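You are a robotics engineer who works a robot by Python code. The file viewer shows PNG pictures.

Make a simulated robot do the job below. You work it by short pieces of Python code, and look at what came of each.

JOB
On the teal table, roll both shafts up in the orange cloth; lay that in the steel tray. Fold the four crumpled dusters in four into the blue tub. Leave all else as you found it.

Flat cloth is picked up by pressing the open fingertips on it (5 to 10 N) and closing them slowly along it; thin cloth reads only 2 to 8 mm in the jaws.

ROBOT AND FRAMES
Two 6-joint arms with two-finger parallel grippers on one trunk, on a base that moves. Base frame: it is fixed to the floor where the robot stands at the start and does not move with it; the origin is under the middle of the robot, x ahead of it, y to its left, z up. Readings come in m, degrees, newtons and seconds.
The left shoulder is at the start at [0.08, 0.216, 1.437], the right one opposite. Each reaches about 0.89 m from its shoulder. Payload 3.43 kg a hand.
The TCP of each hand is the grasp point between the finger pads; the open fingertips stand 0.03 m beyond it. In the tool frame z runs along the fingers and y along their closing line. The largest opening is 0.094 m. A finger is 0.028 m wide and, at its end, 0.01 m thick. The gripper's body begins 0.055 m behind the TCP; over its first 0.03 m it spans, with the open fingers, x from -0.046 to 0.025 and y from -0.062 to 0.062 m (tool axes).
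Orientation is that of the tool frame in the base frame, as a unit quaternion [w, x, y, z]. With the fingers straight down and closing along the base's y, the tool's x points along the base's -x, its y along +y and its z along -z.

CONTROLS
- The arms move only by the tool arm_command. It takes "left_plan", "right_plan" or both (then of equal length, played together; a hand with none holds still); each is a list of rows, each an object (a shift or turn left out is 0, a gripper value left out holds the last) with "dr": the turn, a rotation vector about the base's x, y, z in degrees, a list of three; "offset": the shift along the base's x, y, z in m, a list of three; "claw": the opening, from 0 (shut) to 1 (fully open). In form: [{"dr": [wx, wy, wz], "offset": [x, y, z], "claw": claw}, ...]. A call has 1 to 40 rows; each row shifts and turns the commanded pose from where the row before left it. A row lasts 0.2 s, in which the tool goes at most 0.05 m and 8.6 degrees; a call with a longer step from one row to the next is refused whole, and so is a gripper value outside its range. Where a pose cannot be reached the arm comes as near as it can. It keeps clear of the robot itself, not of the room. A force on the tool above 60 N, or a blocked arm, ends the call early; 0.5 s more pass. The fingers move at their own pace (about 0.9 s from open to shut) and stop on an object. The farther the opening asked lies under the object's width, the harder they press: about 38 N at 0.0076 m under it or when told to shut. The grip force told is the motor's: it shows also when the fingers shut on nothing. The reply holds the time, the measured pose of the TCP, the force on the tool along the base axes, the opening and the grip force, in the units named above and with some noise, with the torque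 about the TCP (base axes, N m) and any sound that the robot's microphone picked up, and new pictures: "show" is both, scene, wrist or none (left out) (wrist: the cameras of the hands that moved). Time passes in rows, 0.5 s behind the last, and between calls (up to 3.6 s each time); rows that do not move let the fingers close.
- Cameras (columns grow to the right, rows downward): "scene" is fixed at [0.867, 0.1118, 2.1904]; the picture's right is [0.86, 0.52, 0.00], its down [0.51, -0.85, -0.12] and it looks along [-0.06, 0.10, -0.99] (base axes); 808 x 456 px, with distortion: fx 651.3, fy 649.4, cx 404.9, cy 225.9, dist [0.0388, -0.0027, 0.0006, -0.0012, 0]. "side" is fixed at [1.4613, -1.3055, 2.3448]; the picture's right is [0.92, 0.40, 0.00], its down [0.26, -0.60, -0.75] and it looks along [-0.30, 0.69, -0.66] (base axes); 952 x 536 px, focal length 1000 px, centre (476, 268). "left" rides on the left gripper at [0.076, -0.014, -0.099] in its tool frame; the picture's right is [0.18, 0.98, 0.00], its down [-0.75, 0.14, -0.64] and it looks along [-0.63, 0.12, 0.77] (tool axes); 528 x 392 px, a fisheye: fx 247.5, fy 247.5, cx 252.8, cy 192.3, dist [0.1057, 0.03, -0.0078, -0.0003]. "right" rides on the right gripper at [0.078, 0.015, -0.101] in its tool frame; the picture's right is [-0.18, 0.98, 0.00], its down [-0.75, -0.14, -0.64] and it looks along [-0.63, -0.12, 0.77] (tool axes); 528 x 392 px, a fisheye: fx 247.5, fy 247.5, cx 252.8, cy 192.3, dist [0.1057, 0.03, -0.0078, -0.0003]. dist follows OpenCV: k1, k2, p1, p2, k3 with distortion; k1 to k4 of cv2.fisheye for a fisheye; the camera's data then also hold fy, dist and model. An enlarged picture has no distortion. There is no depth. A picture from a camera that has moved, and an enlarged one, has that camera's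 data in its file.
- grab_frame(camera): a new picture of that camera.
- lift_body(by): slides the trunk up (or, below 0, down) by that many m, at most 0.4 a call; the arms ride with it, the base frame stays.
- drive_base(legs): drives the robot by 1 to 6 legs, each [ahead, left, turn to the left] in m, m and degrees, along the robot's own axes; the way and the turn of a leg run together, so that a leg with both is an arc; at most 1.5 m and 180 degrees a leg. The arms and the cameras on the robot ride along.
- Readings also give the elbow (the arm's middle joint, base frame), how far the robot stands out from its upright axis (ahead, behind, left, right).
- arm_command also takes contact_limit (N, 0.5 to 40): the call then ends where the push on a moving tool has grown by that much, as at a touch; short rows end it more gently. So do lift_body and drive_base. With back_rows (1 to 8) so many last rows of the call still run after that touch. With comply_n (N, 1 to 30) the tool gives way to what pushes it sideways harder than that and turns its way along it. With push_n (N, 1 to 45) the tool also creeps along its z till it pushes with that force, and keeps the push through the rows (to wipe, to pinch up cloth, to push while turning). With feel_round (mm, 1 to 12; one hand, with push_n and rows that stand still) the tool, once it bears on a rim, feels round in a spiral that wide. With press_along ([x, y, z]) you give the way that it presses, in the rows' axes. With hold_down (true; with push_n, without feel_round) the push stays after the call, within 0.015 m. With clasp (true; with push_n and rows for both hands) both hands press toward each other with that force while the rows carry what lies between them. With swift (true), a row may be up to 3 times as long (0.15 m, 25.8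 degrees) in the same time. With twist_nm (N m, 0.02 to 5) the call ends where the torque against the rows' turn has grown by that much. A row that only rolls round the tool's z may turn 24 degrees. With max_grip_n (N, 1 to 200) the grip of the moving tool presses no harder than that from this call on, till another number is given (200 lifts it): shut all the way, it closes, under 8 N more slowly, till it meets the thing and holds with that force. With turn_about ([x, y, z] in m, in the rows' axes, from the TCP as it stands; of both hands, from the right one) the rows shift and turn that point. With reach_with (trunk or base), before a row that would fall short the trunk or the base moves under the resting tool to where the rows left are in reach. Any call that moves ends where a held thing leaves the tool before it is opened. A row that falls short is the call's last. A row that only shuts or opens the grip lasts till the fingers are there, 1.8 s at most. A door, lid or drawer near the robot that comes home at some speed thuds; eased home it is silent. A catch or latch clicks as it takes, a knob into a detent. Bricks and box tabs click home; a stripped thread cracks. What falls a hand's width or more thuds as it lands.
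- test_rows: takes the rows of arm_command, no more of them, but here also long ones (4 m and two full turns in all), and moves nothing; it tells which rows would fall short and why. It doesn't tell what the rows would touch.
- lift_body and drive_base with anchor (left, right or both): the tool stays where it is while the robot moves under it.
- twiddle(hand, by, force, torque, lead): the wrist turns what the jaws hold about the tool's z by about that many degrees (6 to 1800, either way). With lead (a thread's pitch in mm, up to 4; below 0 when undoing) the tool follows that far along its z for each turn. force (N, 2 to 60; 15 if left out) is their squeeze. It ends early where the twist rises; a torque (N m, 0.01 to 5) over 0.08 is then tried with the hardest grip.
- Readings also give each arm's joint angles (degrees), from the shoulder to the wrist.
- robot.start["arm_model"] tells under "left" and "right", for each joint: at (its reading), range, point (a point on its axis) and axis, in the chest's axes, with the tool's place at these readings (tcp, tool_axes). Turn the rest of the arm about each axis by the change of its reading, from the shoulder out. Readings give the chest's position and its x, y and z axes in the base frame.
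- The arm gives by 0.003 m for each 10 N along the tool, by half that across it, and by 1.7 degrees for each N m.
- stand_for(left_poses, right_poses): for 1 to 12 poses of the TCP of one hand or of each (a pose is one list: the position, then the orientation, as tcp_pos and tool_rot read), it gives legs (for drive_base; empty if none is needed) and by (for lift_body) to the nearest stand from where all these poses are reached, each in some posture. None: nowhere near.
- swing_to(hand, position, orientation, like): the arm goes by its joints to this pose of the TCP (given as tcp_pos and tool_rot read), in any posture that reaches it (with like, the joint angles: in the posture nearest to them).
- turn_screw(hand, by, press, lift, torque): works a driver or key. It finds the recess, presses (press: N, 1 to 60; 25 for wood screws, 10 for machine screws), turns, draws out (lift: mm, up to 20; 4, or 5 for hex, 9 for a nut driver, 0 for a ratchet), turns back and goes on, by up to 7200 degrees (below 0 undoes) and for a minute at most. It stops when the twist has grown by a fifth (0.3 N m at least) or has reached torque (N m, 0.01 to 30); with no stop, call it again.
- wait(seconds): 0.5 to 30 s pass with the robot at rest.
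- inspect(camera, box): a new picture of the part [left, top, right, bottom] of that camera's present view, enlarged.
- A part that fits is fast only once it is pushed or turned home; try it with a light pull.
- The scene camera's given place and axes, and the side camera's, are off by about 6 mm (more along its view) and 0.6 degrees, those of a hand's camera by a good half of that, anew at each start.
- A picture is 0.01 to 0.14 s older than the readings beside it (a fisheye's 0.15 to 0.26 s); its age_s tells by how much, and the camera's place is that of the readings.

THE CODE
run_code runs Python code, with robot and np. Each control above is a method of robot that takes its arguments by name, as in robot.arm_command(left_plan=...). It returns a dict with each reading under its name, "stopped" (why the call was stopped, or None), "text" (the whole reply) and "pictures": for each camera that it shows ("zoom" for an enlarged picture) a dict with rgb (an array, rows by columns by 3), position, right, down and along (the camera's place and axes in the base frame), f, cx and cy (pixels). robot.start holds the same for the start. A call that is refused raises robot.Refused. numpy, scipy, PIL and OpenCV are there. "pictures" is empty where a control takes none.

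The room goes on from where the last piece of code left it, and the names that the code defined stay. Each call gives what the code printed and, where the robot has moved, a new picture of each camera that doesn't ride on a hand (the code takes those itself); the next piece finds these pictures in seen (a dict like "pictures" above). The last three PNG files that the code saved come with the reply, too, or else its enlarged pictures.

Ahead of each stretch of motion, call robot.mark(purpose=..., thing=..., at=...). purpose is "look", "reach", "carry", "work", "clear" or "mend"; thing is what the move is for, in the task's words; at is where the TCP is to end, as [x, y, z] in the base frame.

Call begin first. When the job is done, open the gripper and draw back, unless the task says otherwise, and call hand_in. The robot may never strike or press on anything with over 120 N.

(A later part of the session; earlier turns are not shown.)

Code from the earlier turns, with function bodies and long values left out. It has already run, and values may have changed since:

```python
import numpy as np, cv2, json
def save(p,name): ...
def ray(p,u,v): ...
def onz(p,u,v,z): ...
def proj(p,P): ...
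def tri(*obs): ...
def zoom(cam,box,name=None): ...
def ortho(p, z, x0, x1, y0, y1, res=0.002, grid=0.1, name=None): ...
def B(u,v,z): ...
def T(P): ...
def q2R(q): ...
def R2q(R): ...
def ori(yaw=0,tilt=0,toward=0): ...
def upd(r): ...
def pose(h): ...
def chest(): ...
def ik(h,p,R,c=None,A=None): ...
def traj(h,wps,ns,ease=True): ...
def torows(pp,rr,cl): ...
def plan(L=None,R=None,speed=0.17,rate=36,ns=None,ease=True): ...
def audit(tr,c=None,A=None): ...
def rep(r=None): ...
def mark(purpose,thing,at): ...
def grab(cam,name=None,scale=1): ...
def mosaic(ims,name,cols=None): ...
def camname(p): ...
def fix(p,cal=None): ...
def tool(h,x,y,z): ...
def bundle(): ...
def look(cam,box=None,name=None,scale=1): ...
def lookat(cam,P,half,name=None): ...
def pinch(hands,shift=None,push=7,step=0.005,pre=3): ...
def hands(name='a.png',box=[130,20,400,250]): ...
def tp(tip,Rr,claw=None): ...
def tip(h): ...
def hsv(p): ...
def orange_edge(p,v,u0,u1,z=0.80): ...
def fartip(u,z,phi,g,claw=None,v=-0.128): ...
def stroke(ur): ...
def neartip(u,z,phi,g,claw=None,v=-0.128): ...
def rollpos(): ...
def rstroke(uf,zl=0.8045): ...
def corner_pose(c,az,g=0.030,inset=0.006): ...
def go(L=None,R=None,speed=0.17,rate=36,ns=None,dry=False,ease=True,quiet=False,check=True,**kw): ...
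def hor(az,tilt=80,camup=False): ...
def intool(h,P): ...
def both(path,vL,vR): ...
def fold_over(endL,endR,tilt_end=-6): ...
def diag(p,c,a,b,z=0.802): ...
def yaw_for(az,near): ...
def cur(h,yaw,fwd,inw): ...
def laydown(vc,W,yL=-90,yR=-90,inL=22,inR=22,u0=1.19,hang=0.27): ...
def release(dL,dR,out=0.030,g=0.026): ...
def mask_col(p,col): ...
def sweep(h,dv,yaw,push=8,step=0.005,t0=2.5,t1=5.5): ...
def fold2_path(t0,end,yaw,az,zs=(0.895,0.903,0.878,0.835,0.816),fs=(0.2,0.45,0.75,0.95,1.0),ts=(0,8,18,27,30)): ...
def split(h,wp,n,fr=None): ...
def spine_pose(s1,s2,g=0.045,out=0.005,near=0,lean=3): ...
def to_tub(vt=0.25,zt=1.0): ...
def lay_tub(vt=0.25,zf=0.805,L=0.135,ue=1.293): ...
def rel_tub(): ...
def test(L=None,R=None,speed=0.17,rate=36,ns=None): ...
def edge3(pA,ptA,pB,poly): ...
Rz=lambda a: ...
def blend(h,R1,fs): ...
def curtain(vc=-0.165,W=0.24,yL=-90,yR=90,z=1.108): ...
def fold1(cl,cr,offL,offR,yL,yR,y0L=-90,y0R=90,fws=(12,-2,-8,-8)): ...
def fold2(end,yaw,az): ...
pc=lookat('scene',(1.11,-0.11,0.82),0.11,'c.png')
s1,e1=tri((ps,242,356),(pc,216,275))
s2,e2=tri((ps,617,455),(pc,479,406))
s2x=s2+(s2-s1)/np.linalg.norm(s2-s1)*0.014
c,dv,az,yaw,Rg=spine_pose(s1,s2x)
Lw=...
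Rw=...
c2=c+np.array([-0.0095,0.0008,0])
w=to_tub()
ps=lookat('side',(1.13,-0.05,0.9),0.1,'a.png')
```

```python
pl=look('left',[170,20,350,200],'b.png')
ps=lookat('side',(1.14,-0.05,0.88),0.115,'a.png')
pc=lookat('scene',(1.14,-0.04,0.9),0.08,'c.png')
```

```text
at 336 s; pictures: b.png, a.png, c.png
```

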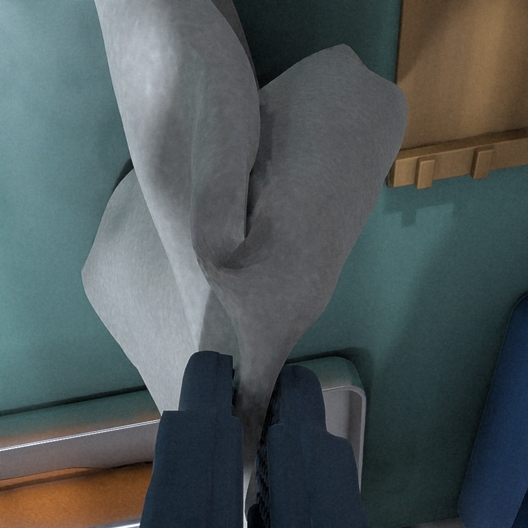

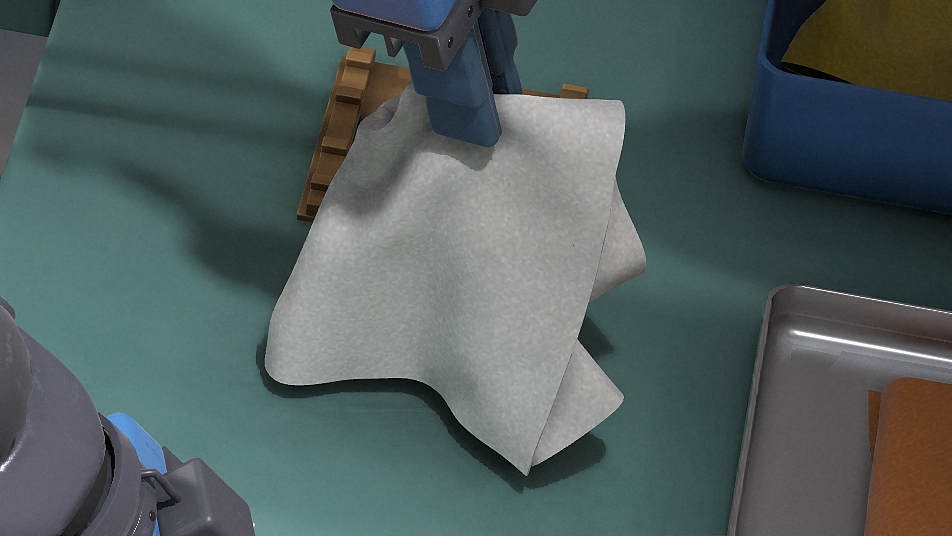

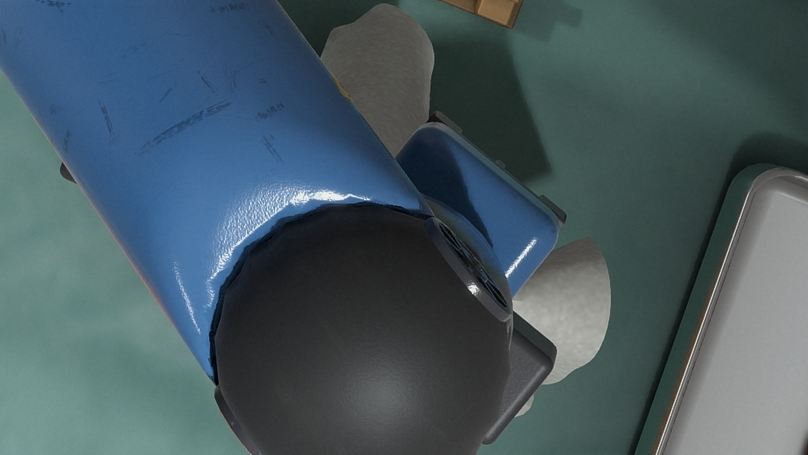

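```python
pr=look('right',[350,70,528,290],'b.png')
pr0=look('right',None,'c.png',2)
```

```text
at 336 s; pictures: b.png, c.png
```

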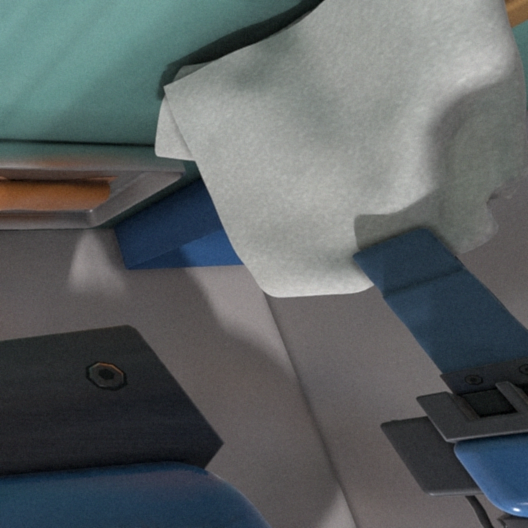

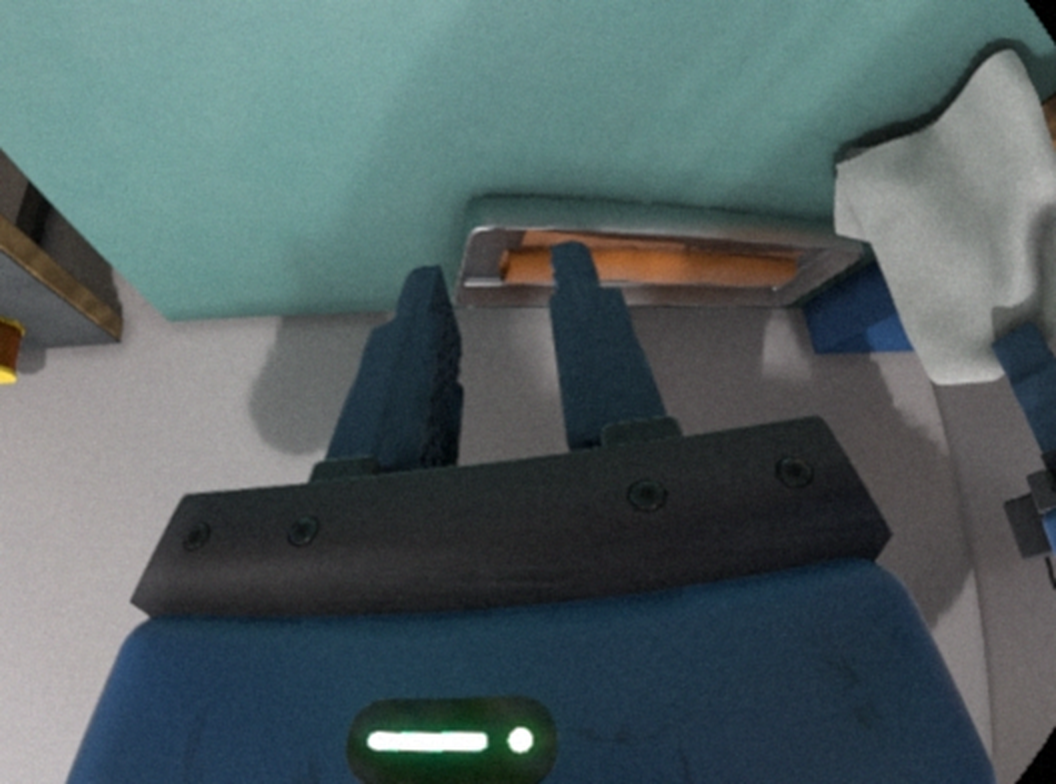

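```python
print('outer corner',tri((ps,528,474),(pr,163,88)))
print('inner bump',tri((ps,622,400),(pr,156,155)))
print('inner corner?',edge3(pr,(183,67),ps,[(528,474),(560,440),(600,300),(500,300)]))
print('spine far end',tri((ps,624,102),(pr,271,296)))
print('inner top',onz(ps,645,270,0.87),onz(ps,645,270,0.85))
print(tip('left'))
```

```text
outer corner (array([ 1.1756, -0.1021,  0.8175]), np.float64(4.933271525527166e-05))
inner bump (array([ 1.2095, -0.082 ,  0.8505]), np.float64(0.000684451962190939))
inner corner? (array([ 1.1788, -0.0695,  0.7924]), np.float64(8.20418395121407e-05))
spine far end (array([ 1.1935, -0.0405,  0.9769]), np.float64(0.004489059953636348))
inner top [ 1.2091 -0.0219  0.87  ] [ 1.2087 -0.0016  0.85  ]
[ 1.1328 -0.0434  0.9647]
at 336 s; pictures: none, as the robot has not moved
```

```python
w=[tp((1.21,0.06,1.035),ori(-50,26,5)),tp((1.33,0.20,1.045),ori(-82,32,0)),tp((1.385,0.255,1.02),ori(-90,33,0))]
test(w,None,0.15)
mark('carry','grey duster',w[-1][0])
go(L=w,speed=[0.16,0.16,0.09])
ps=lookat('side',(1.36,0.25,0.92),0.12,'a.png')
pl=look('left',[100,0,430,300],'b.png')
pc=lookat('scene',(1.36,0.25,0.9),0.13,'c.png')
```

```text
[5 7 3] 15 every row is in reach
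left jmin [ -37.   16.   83.  -16. -113.  -97.] jmax [  8.  33. 116.   4. -83.  12.] jend [  8.  33.  83.   4. -83. -97.] elbow vmax 0.215 zmin 1.058 wrist vmax 0.255 cam vmax 0.331 zmin 1.073
left [1.3693 0.2552 1.0451] z [ 0.54  0.   -0.84] F [ 0.4 -0.7  0.2] gap 0.0095 grip 33.9
right [ 1.0943 -0.3758  0.98  ] z [ 0.54  0.2  -0.82] F [-1.3  0.2  2.9] gap 0.0299 grip 0.0
  > left joints allow a turn about the tool's z of: [70.0, -270.0]
at 341 s; pictures: scene, side, a.png, b.png, c.png
```

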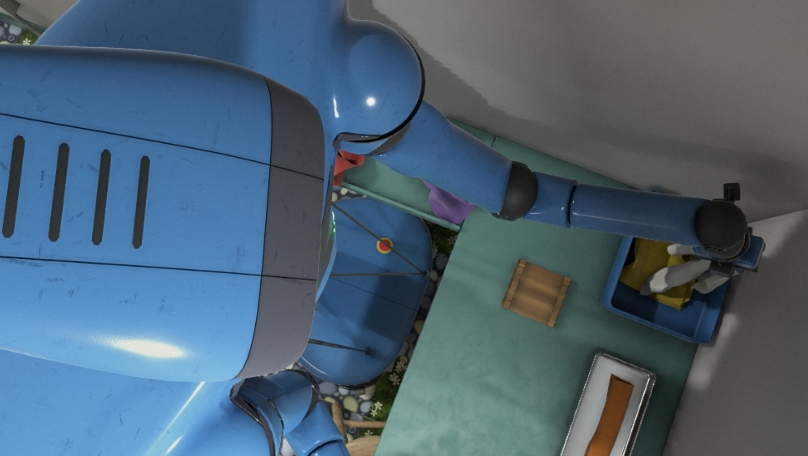

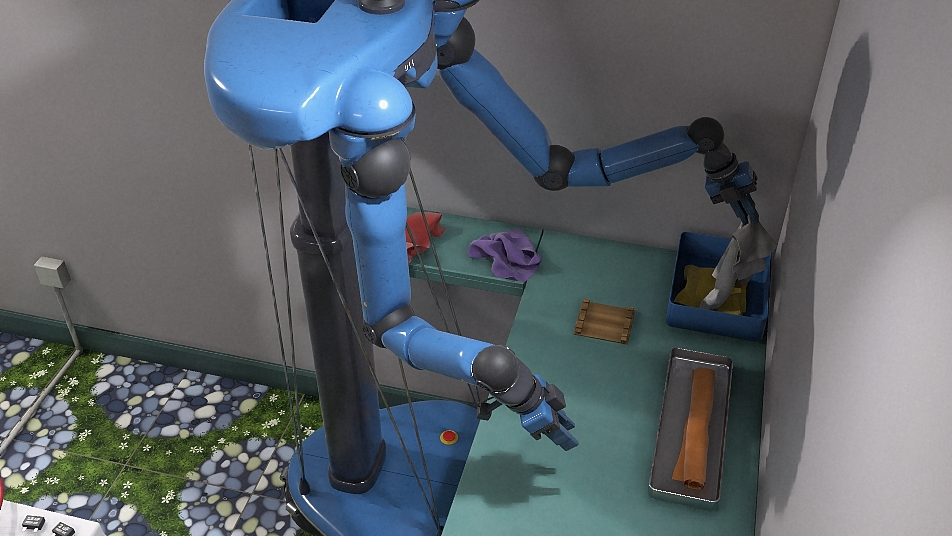

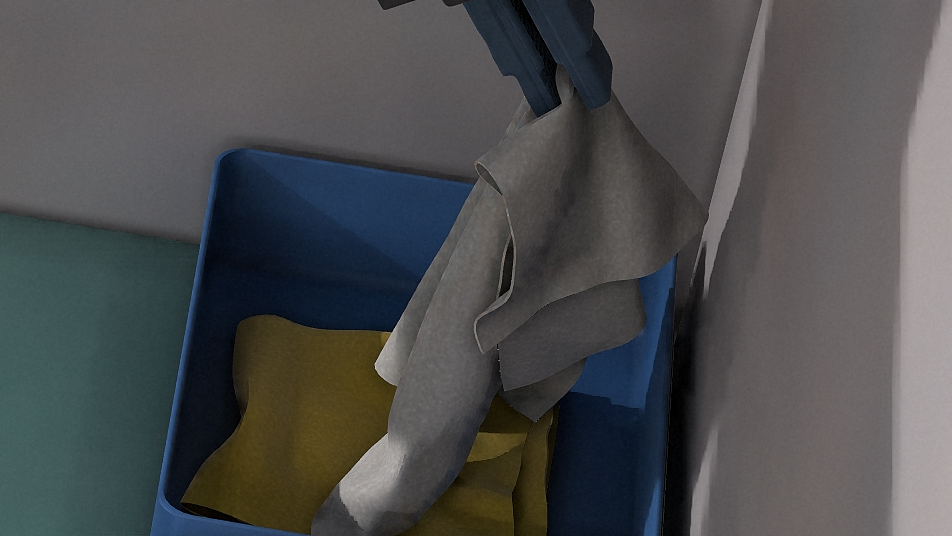

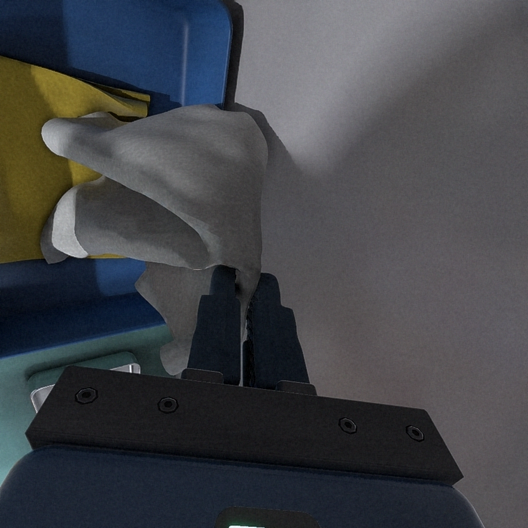

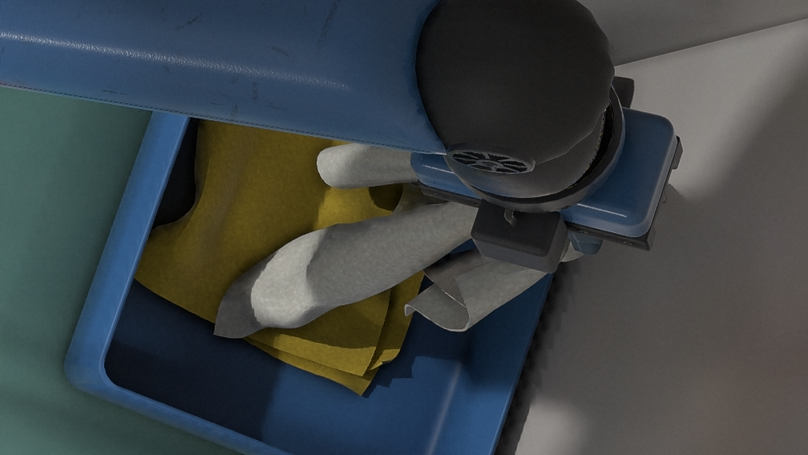

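```python
Lw=[tp((1.36,0.245,1.10),ori(-92,45,-3)),tp((1.31,0.22,1.17),ori(-98,58,-14)),tp((1.23,0.11,1.18),ori(-112,66,-30)),tp((1.20,0.01,1.17),ori(-124,68,-42))]
Rw=split('right',tp((1.10,-0.22,0.96),hor(42,68),0.045),4,[0.1,0.35,0.7,1])
test(Lw,Rw,0.15)
mark('mend','grey duster',Lw[-1][0])
go(L=Lw,R=Rw,speed=[0.13,0.16,0.17,0.11])
```

```text
[3 3 5 4] 15 right hand would fall short: row 12, 13, 14, 15 (row 12: the arm would meet the robot's body; short by 0.011 m and 3.0 degrees; the last pose is in reach with the trunk moved by -0.1 m; with reach_with the robot looks for a place from which the rows are in reach)
left jmin [  -6.    6.   83.    4.  -87. -105.] jmax [ 12.  33. 135.  34. -79. -97.] jend [  -6.    6.  134.   34.  -79. -105.] elbow vmax 0.219 zmin 1.040 wrist vmax 0.268 cam vmax 0.331 zmin 1.121
right jmin [ 31. -19. 117.  28. -95. -76.] jmax [ 35.  -5. 124.  65. -77. -46.] jend [ 31. -19. 117.  65. -77. -76.] elbow vmax -0.204 zmin 1.033 wrist vmax -0.366 cam vmax -0.310 zmin 0.937
left n 16 jmin [  -6.    6.   83.    4.  -87. -105.] jmax [ 12.  33. 135.  34. -79. -97.] short 0.000 elbow zmin 1.040 vmax 0.219 wrist vmax 0.268 umax 1.258 zmin 1.217
right n 16 jmin [ 31. -19. 117.  28. -95. -76.] jmax [ 35.  -5. 124.  65. -77. -46.] short 0.000 elbow zmin 1.033 vmax -0.204 wrist vmax -0.366 umax 0.984 zmin 1.048
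[4 3 4 5]
Traceback (most recent call last):
  File "code133", line 6, in <module>
    go(L=Lw,R=Rw,speed=[0.13,0.16,0.17,0.11])
    ~~^^^^^^^^^^^^^^^^^^^^^^^^^^^^^^^^^^^^^^^
  File "code48", line 13, in go
    audit(tr); print(n_); raise RuntimeError('NOT MOVED: '+t+str(bad))
                          ^^^^^^^^^^^^^^^^^^^^^^^^^^^^^^^^^^^^^^^^^^^^
RuntimeError: NOT MOVED: right hand would fall short: row 12, 13, 14, 15, 16 (row 12: the arm would meet the robot's body; short by 0.01 m and 2.0 degrees; the last pose is in reach with the trunk moved by -0.1 m; with reach_with the robot looks for a place from which the rows are in reach)[]
at 341 s; pictures: scene, side
```

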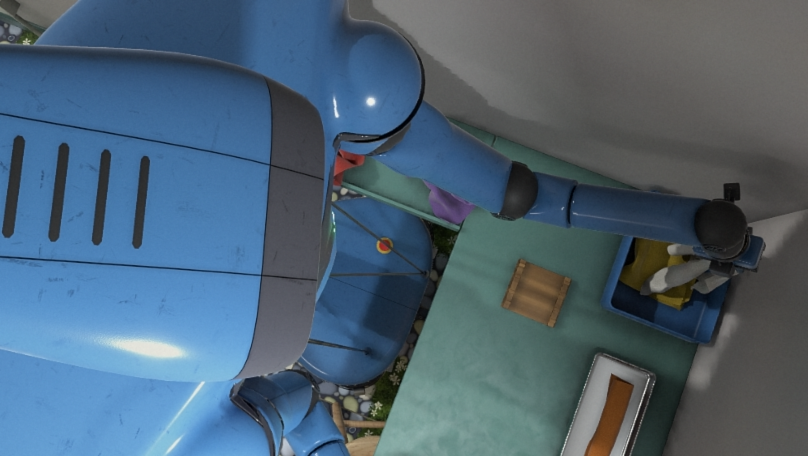

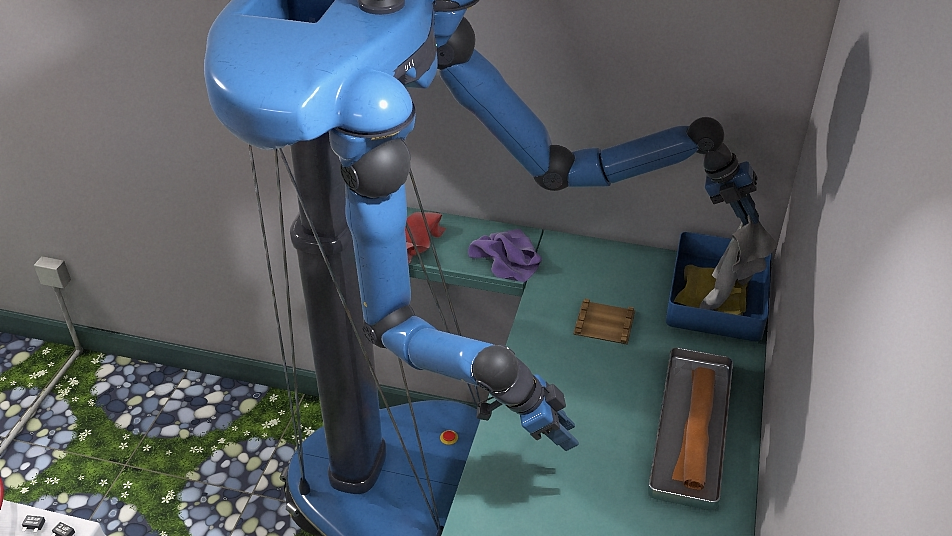

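```python
ps=lookat('side',(1.2,0.01,1.03),0.14,'a.png')
pr=look('right',[180,0,460,260],'b.png')
pc=lookat('scene',(1.2,0.01,1.0),0.11,'c.png')
```

```text
at 341 s; pictures: a.png, b.png, c.png
```

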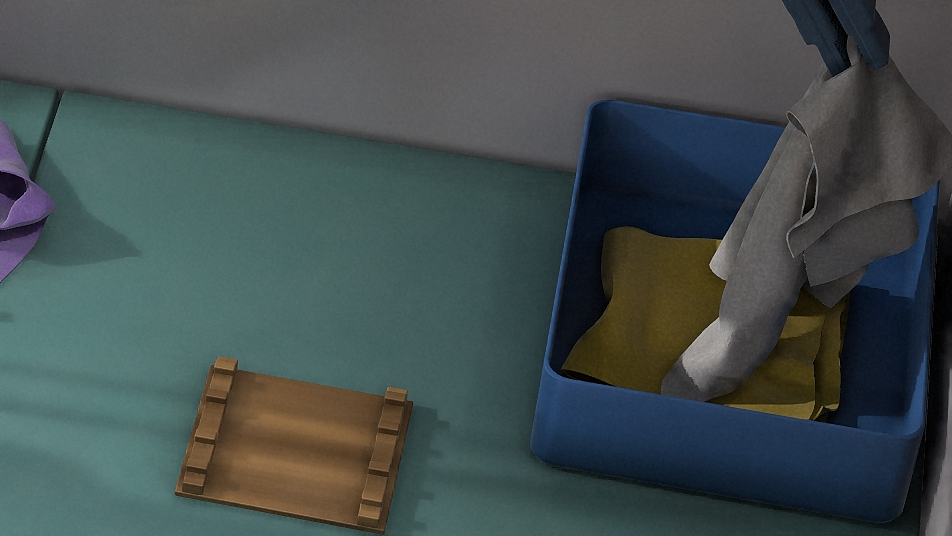

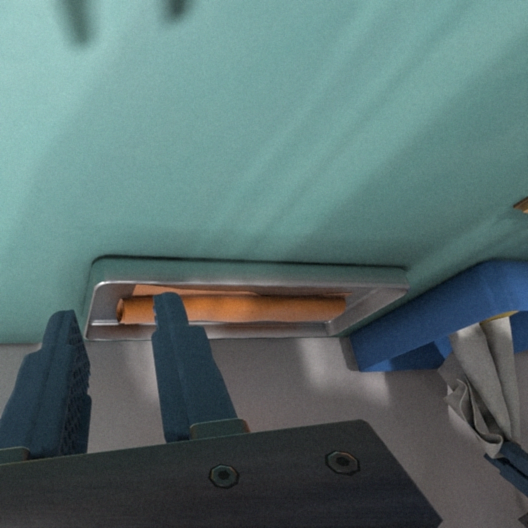

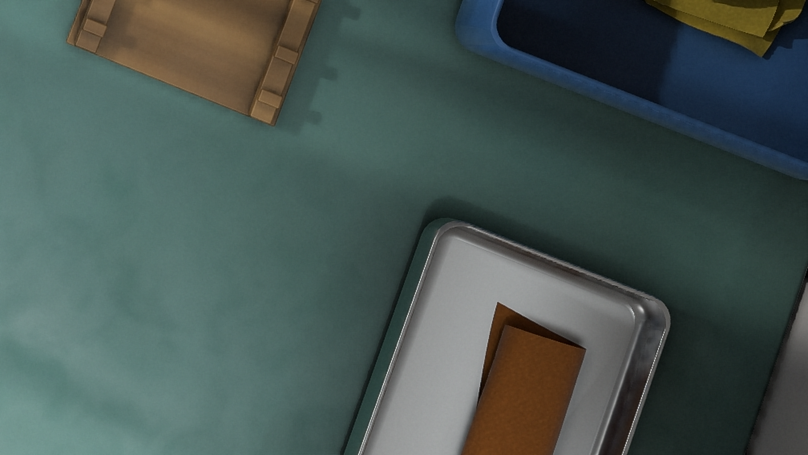

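```python
Rw=split('right',tp((1.13,-0.19,0.955),hor(46,62),0.045),4,[0.1,0.35,0.7,1])
test(Lw,Rw,0.15)
mark('mend','grey duster',Lw[-1][0])
go(L=Lw,R=Rw,speed=[0.13,0.16,0.17,0.11])
ps=lookat('side',(1.2,0.01,1.03),0.14,'a.png')
pr=look('right',[180,0,460,260],'b.png')
pc=lookat('scene',(1.2,0.01,1.0),0.11,'c.png')
```

```text
[3 3 5 4] 15 every row is in reach
left jmin [  -6.    6.   83.    4.  -87. -105.] jmax [ 12.  33. 135.  34. -79. -97.] jend [  -6.    6.  134.   34.  -79. -105.] elbow vmax 0.219 zmin 1.040 wrist vmax 0.268 cam vmax 0.331 zmin 1.121
right jmin [ 20. -14. 116.  28. -95. -68.] jmax [ 35.  -5. 123.  57. -75. -46.] jend [ 20. -14. 116.  57. -75. -68.] elbow vmax -0.227 zmin 1.033 wrist vmax -0.339 cam vmax -0.289 zmin 0.948
left [1.1794 0.0279 1.182 ] z [ 0.69 -0.62 -0.38] F [1.8 1.  0.6] gap 0.0095 grip 34.0
right [ 1.1111 -0.2092  0.969 ] z [ 0.62  0.63 -0.47] F [-2.7 -0.4  4. ] gap 0.0451 grip 0.2
  > left joints allow a turn about the tool's z of: [60.0, -270.0]
  > right joints allow a turn about the tool's z of: [240.0, -100.0]
at 346 s; pictures: scene, side, a.png, b.png, c.png
```

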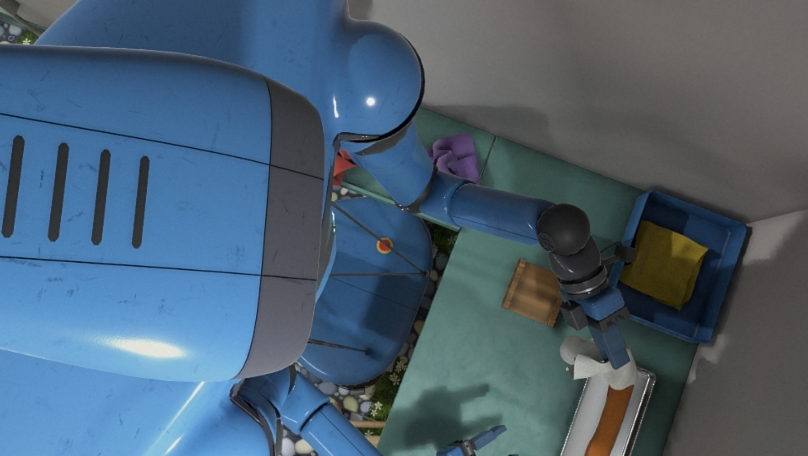

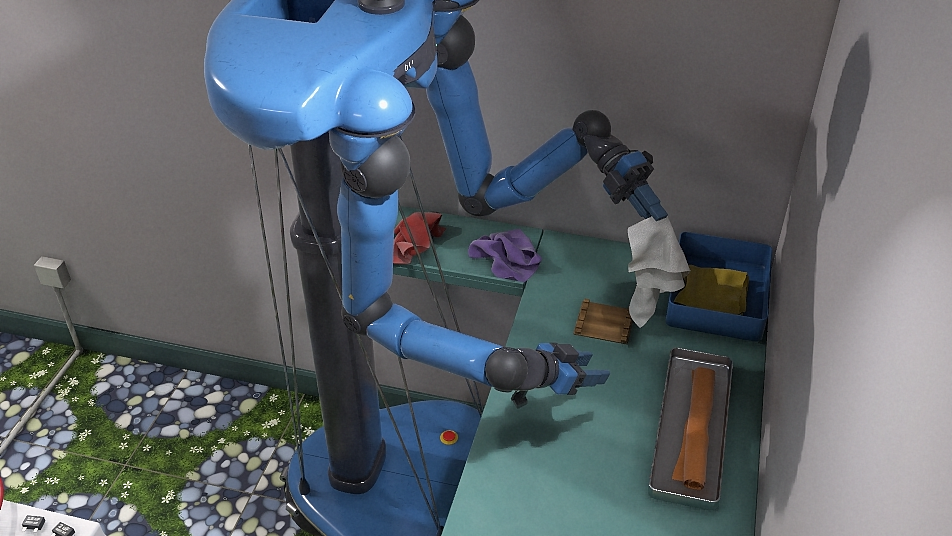

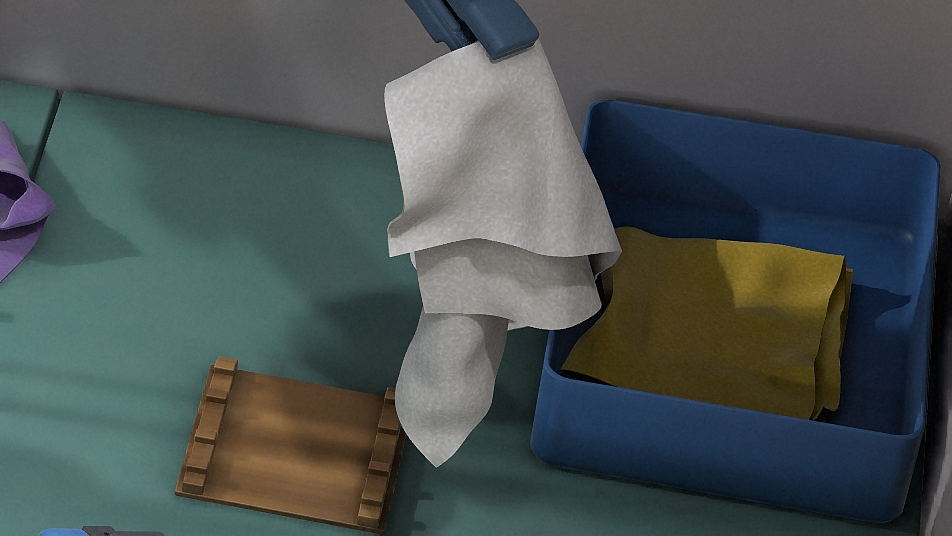

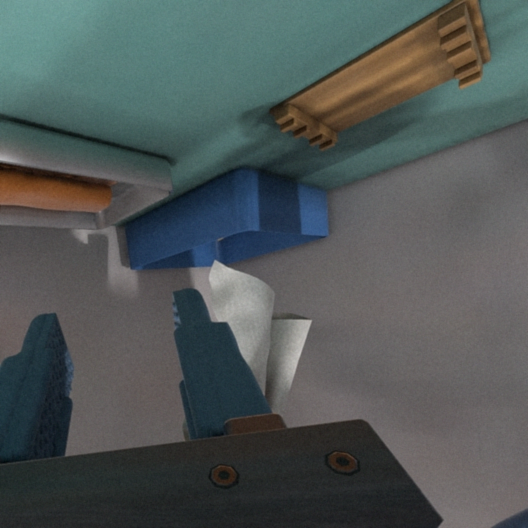

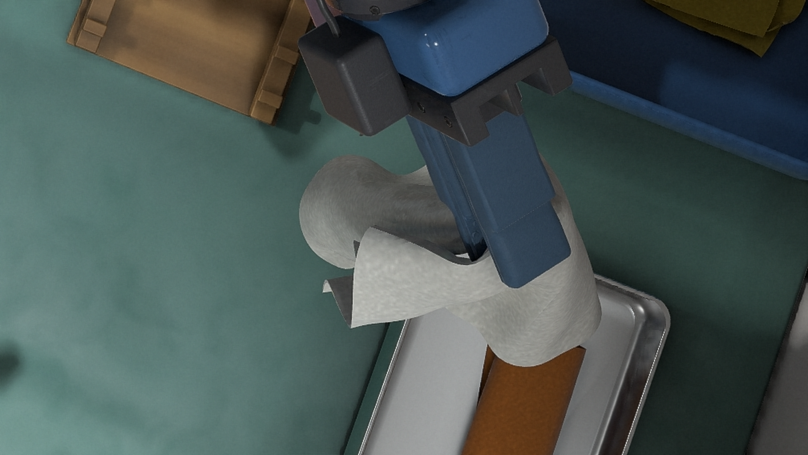

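```python
ps=lookat('side',(1.18,0.0,1.0),0.085,'a.png')
pc=lookat('scene',(1.18,-0.005,1.02),0.055,'c.png')
pr=look('right',[260,100,380,240],'b.png')
```

```text
at 347 s; pictures: a.png, c.png, b.png
```

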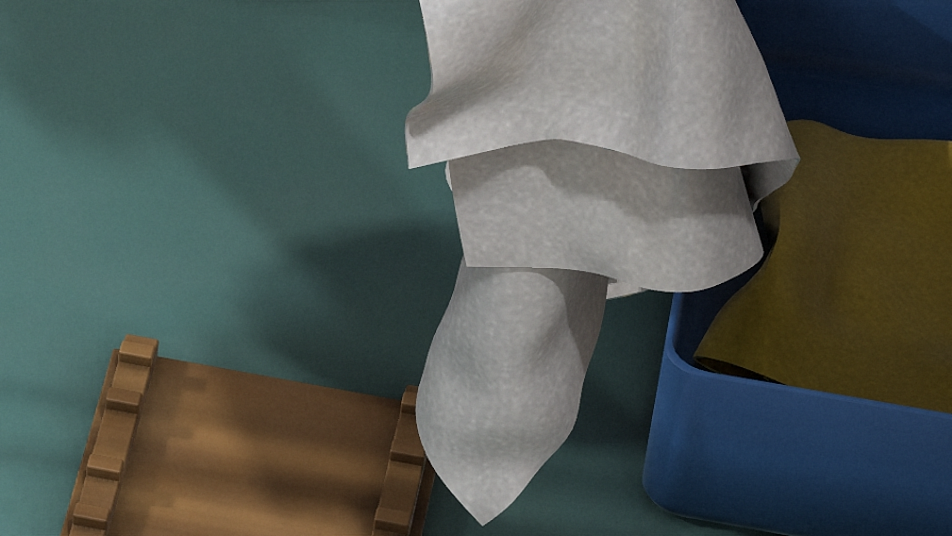

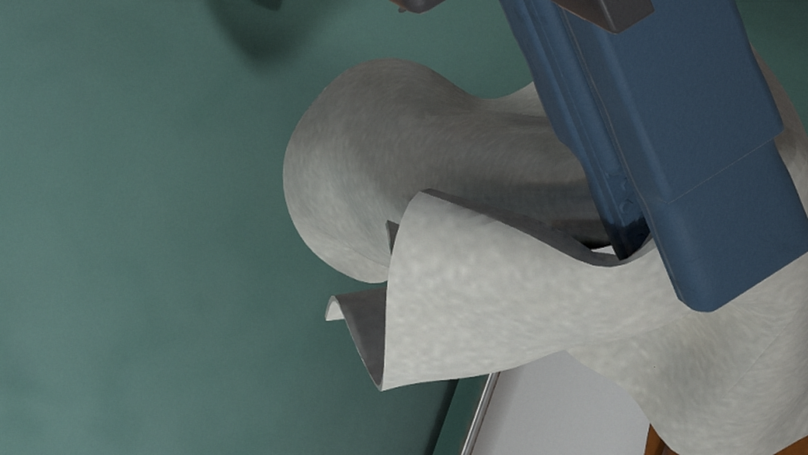

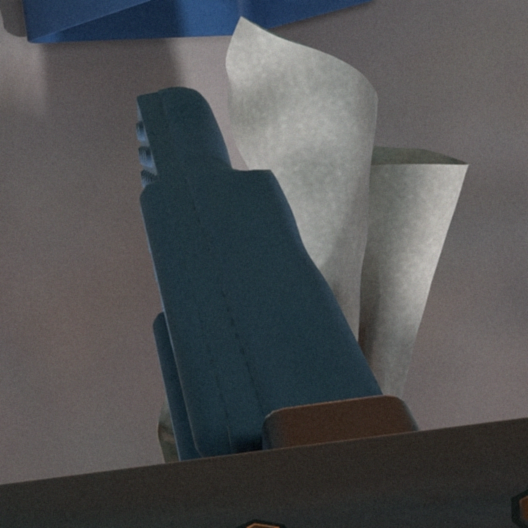

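```python
A_,e=tri((ps,409,168),(pc,326,320)); print('A',A_,e)
print('A up',edge3(pc,(333,296),ps,[(409,168),(405,125),(410,108),(432,90),(430,50)]))
print('A up2',edge3(pc,(360,350),ps,[(432,90),(430,50),(420,0)]))
print('C',tri((ps,483,526),(pr,241,17)))
print('B?',tri((ps,467,266),(pc,387,220)), edge3(pc,(387,220),ps,[(467,266),(447,180),(447,160)]))
for v in (-0.03,-0.02,-0.01,0.0):
    o,d=ray(ps,467,266); print(v,o+d*(v-o[1])/d[1], proj(pc,o+d*(v-o[1])/d[1]))
for q in [(470,155),(555,140),(680,168)]:
    o,d=ray(ps,*q); print(q,[ (o+d*(v-o[1])/d[1]).round(3) for v in (-0.03,-0.015)])
```

```text
A [ 1.157  -0.0303  1.0649] 0.000485980359851825
A up (array([ 1.1536, -0.0247,  1.079 ]), np.float64(2.0862181244309848e-05))
A up2 (array([ 1.1592, -0.033 ,  1.0983]), np.float64(0.001279553259696572))
C (array([ 1.1937, -0.0198,  0.9126]), np.float64(0.000702942242923548))
B? (array([ 1.1773, -0.0039,  1.0063]), np.float64(0.00044305379177170544)) (array([ 1.1666, -0.0046,  1.0485]), np.float64(0.0002879148389553213))
-0.03 [ 1.1779 -0.03    1.0291] [[373.6231 337.3341]]
-0.02 [ 1.1775 -0.02    1.0203] [[377.2474 291.3442]]
-0.01 [ 1.1771 -0.01    1.0115] [[380.8099 246.1392]]
0.0 [1.1767 0.     1.0026] [[384.3121 201.6991]]
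(470, 155) [array([ 1.174, -0.03 ,  1.074]), array([ 1.173, -0.015,  1.061])]
(555, 140) [array([ 1.198, -0.03 ,  1.085]), array([ 1.198, -0.015,  1.072])]
(680, 168) [array([ 1.236, -0.03 ,  1.082]), array([ 1.236, -0.015,  1.069])]
at 347 s; pictures: none, as the robot has not moved
```

```python
Rg=hor(8,86); zdir=Rg.as_matrix()[:,2]; ydir=Rg.as_matrix()[:,1]
tgt=np.array([1.183,-0.0335,1.076])
Rw=[tp((1.12,-0.11,1.02),hor(28,74),0.03),tp(tgt-zdir*0.055,Rg),tp(tgt-zdir*0.035,Rg)]
test(None,Rw,0.15)
mark('mend','grey duster',tp(tgt,Rg)[0])
go(R=Rw,speed=[0.16,0.14,0.08])
pr=look('right',[170,100,370,300]); pc=lookat('scene',(1.17,-0.02,1.07),0.055)
mosaic([pr,pc],'a.png')
```

```text
[4 4 1] 9 every row is in reach
right jmin [-47. -27. 116. -65. -75. -68.] jmax [ 20. -14. 129.  57. -26.  61.] jend [-44. -16. 123. -63. -41.  59.] elbow vmax -0.225 zmin 1.037 wrist vmax -0.071 cam vmax -0.042 zmin 0.947
left [1.1793 0.0288 1.1815] z [ 0.69 -0.62 -0.38] F [1.7 0.2 0.5] gap 0.0095 grip 33.6
right [ 1.1197 -0.042   1.0801] z [ 0.99  0.14 -0.07] F [-3.8  2.9  5.4] gap 0.0299 grip 0.2
  > right joints allow a turn about the tool's z of: [110.0, -230.0]
a.png tile 808 528
at 349 s; pictures: scene, side, a.png
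```

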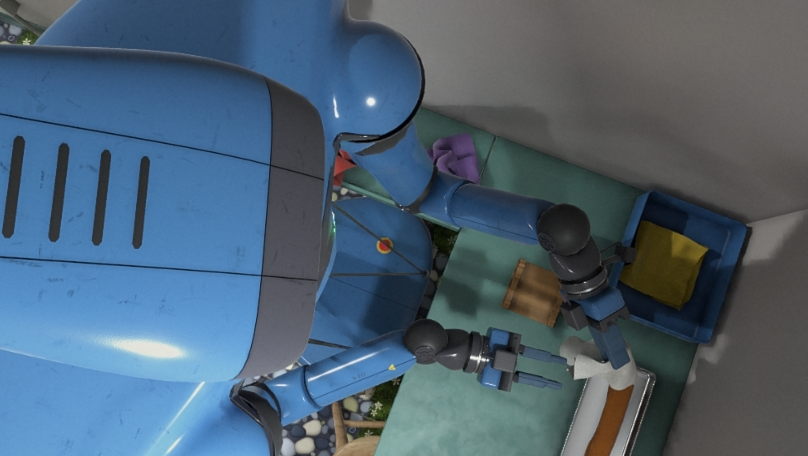

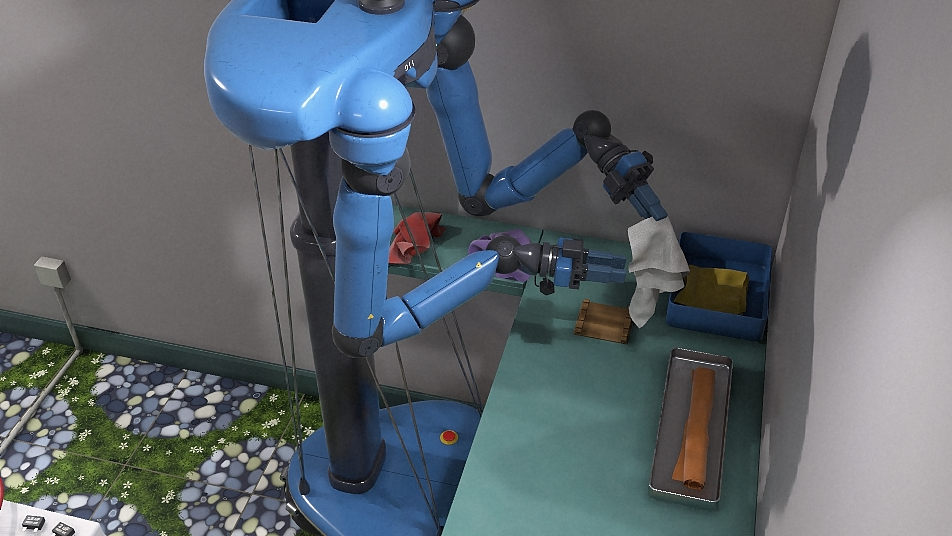

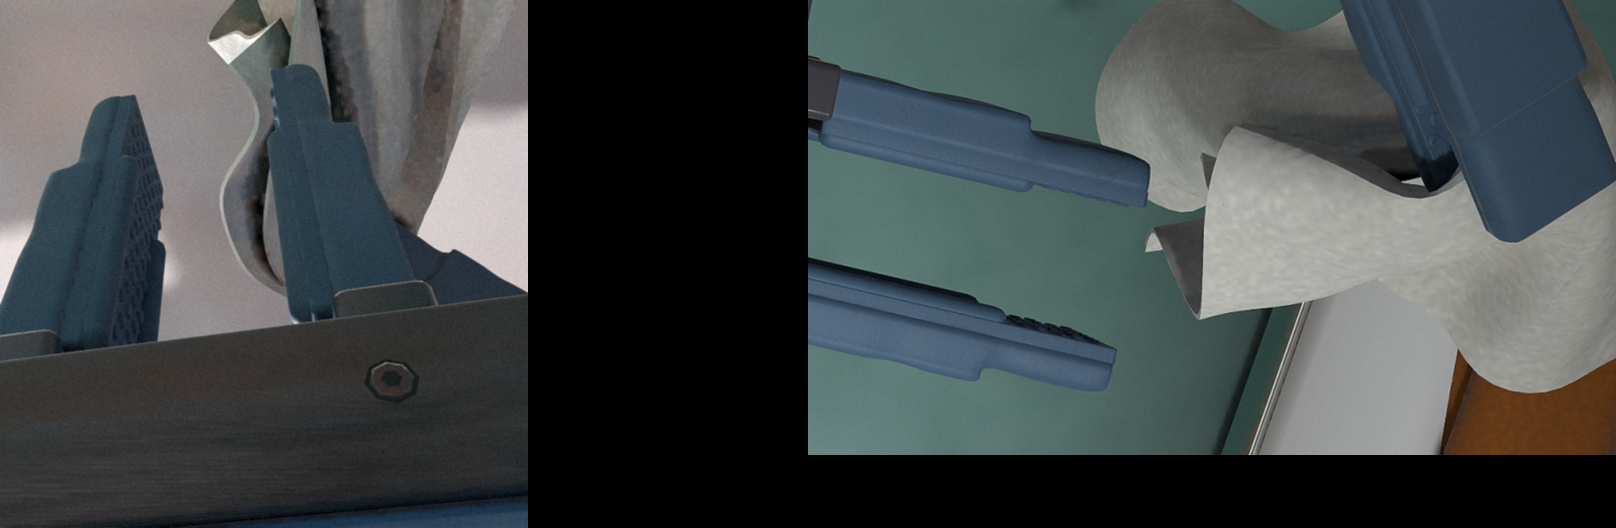

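```python
t1=tgt+ydir*0.003
go(R=[tp(t1-zdir*0.02,Rg),tp(t1,Rg),tp(t1-ydir*0.003,Rg,0.012),tp(t1-ydir*0.004,Rg,0.0),tp(t1-ydir*0.004,Rg)],ns=[1,2,2,1,2])
pr=look('right',[170,60,370,260]); pc=lookat('scene',(1.17,-0.02,1.07),0.055)
mosaic([pr,pc],'a.png')
```

```text
left [1.179  0.0287 1.1817] z [ 0.69 -0.62 -0.38] F [2.  0.5 0.8] gap 0.0095 grip 33.8
right [ 1.1526 -0.0393  1.0784] z [ 0.99  0.14 -0.07] F [-0.7  2.3  6.7] gap 0.002 grip 38.2
  > right joints allow a turn about the tool's z of: [110.0, -220.0]
a.png tile 808 528
at 351 s; pictures: scene, side, a.png
```

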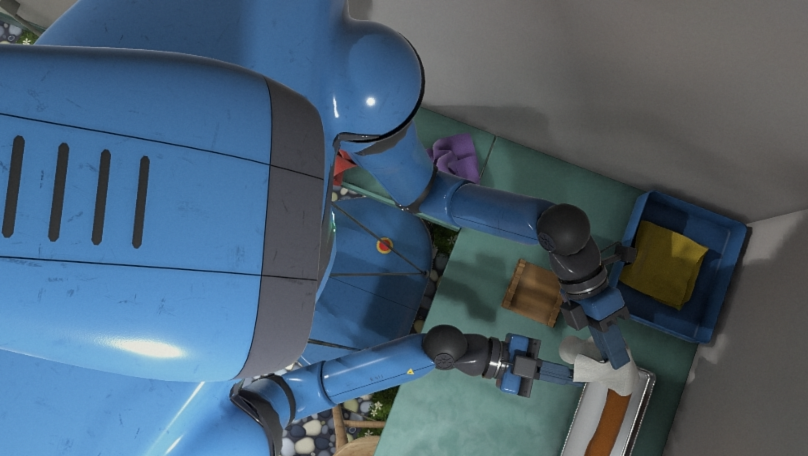

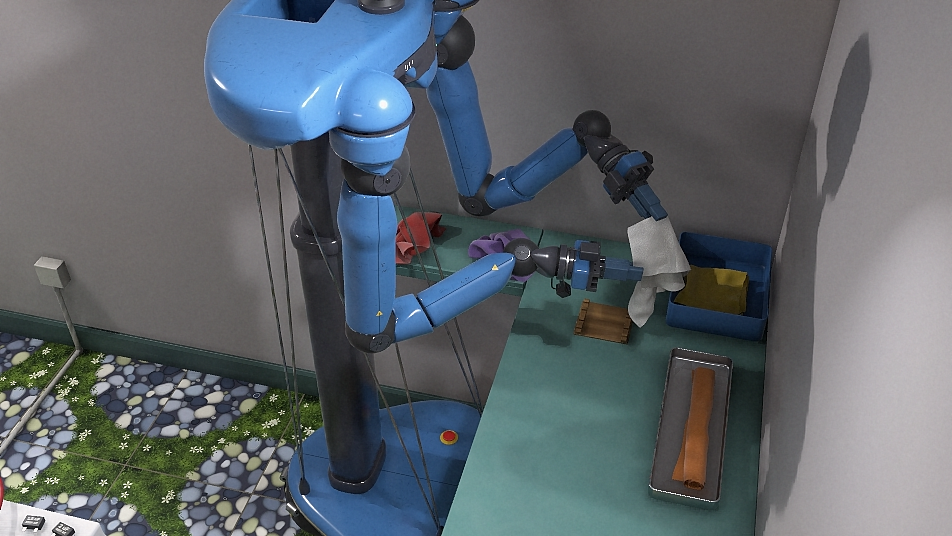

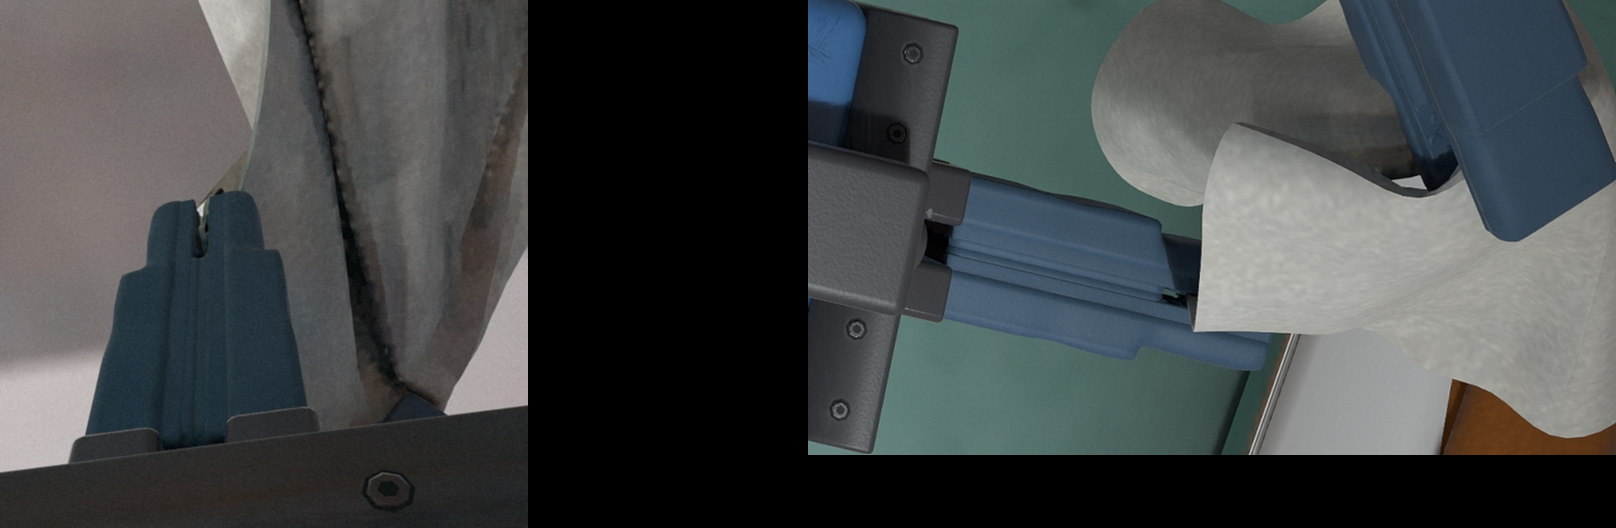

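```python
RH=ori(136,70,46); RR=blend('right',RH,[0.3,0.7,1,1])
RLf=blend('left',hor(-44,64),[0.0,0.15,0.55,1])
Rw=[tp((1.186,-0.073,1.145),RR[0]),tp((1.19,-0.095,1.195),RR[1]),tp((1.19,-0.095,1.21),RR[2]),tp((1.19,-0.095,1.21),RR[3])]
Lw=[tp((1.2,0.012,1.175),RLf[0],0.03),tp((1.18,0.07,1.165),RLf[1],0.045),tp((1.14,0.125,1.07),RLf[2]),tp((1.13,0.115,0.96),RLf[3])]
test(Lw,Rw,0.15,ns=[5,5,5,5])
mark('mend','grey duster',Rw[-1][0])
go(L=Lw,R=Rw,ns=[5,5,5,5])
```

```text
[5 5 5 5] 20 every row is in reach
left jmin [  -5.  -16.  117.   35.  -85. -105.] jmax [ 19.   6. 137.  57. -70. -66.] jend [ 17. -16. 117.  57. -70. -66.] elbow vmax 0.191 zmin 1.033 wrist vmax 0.269 cam vmax 0.249 zmin 0.948
right jmin [ -39.  -14.  118.  -59.  -86. -114.] jmax [  2.   9. 138.  44. -28.  55.] jend [   2.    9.  137.   44.  -86. -114.] elbow vmax -0.246 zmin 1.033 wrist vmax -0.068 cam vmax -0.039 zmin 1.008
left [1.1111 0.1339 0.9731] z [ 0.65 -0.62 -0.43] F [1.9 1.3 1.5] gap 0.0453 grip 0.0
right [ 1.1712 -0.1154  1.2207] z [ 0.65  0.68 -0.34] F [-3.3  2.7  1.5] gap 0.002 grip 38.2
  > left joints allow a turn about the tool's z of: [100.0, -230.0]
  > right joints allow a turn about the tool's z of: [280.0, -50.0]
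at 357 s; pictures: scene, side
```

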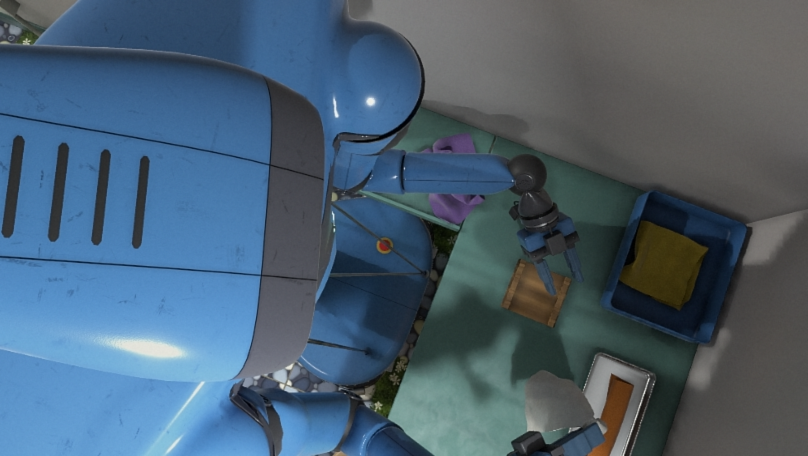

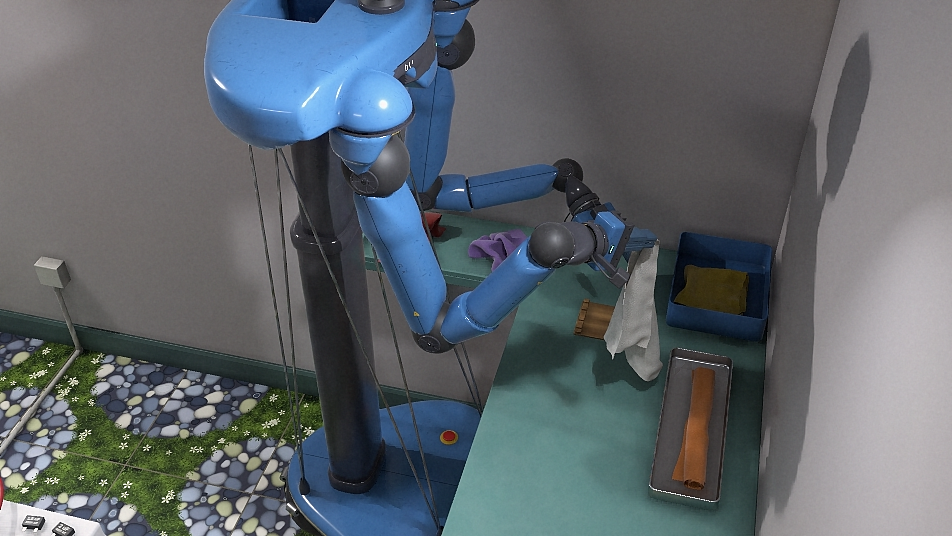

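```python
ps=lookat('side',(1.19,-0.09,1.02),0.15,'a.png')
pl=look('left',[100,0,400,260]); pr=look('right',[150,0,528,330]); mosaic([pl,pr],'b.png')
pc=lookat('scene',(1.17,-0.08,0.98),0.1,'c.png')
```

```text
b.png tile 528 528
at 360 s; pictures: a.png, b.png, c.png
```

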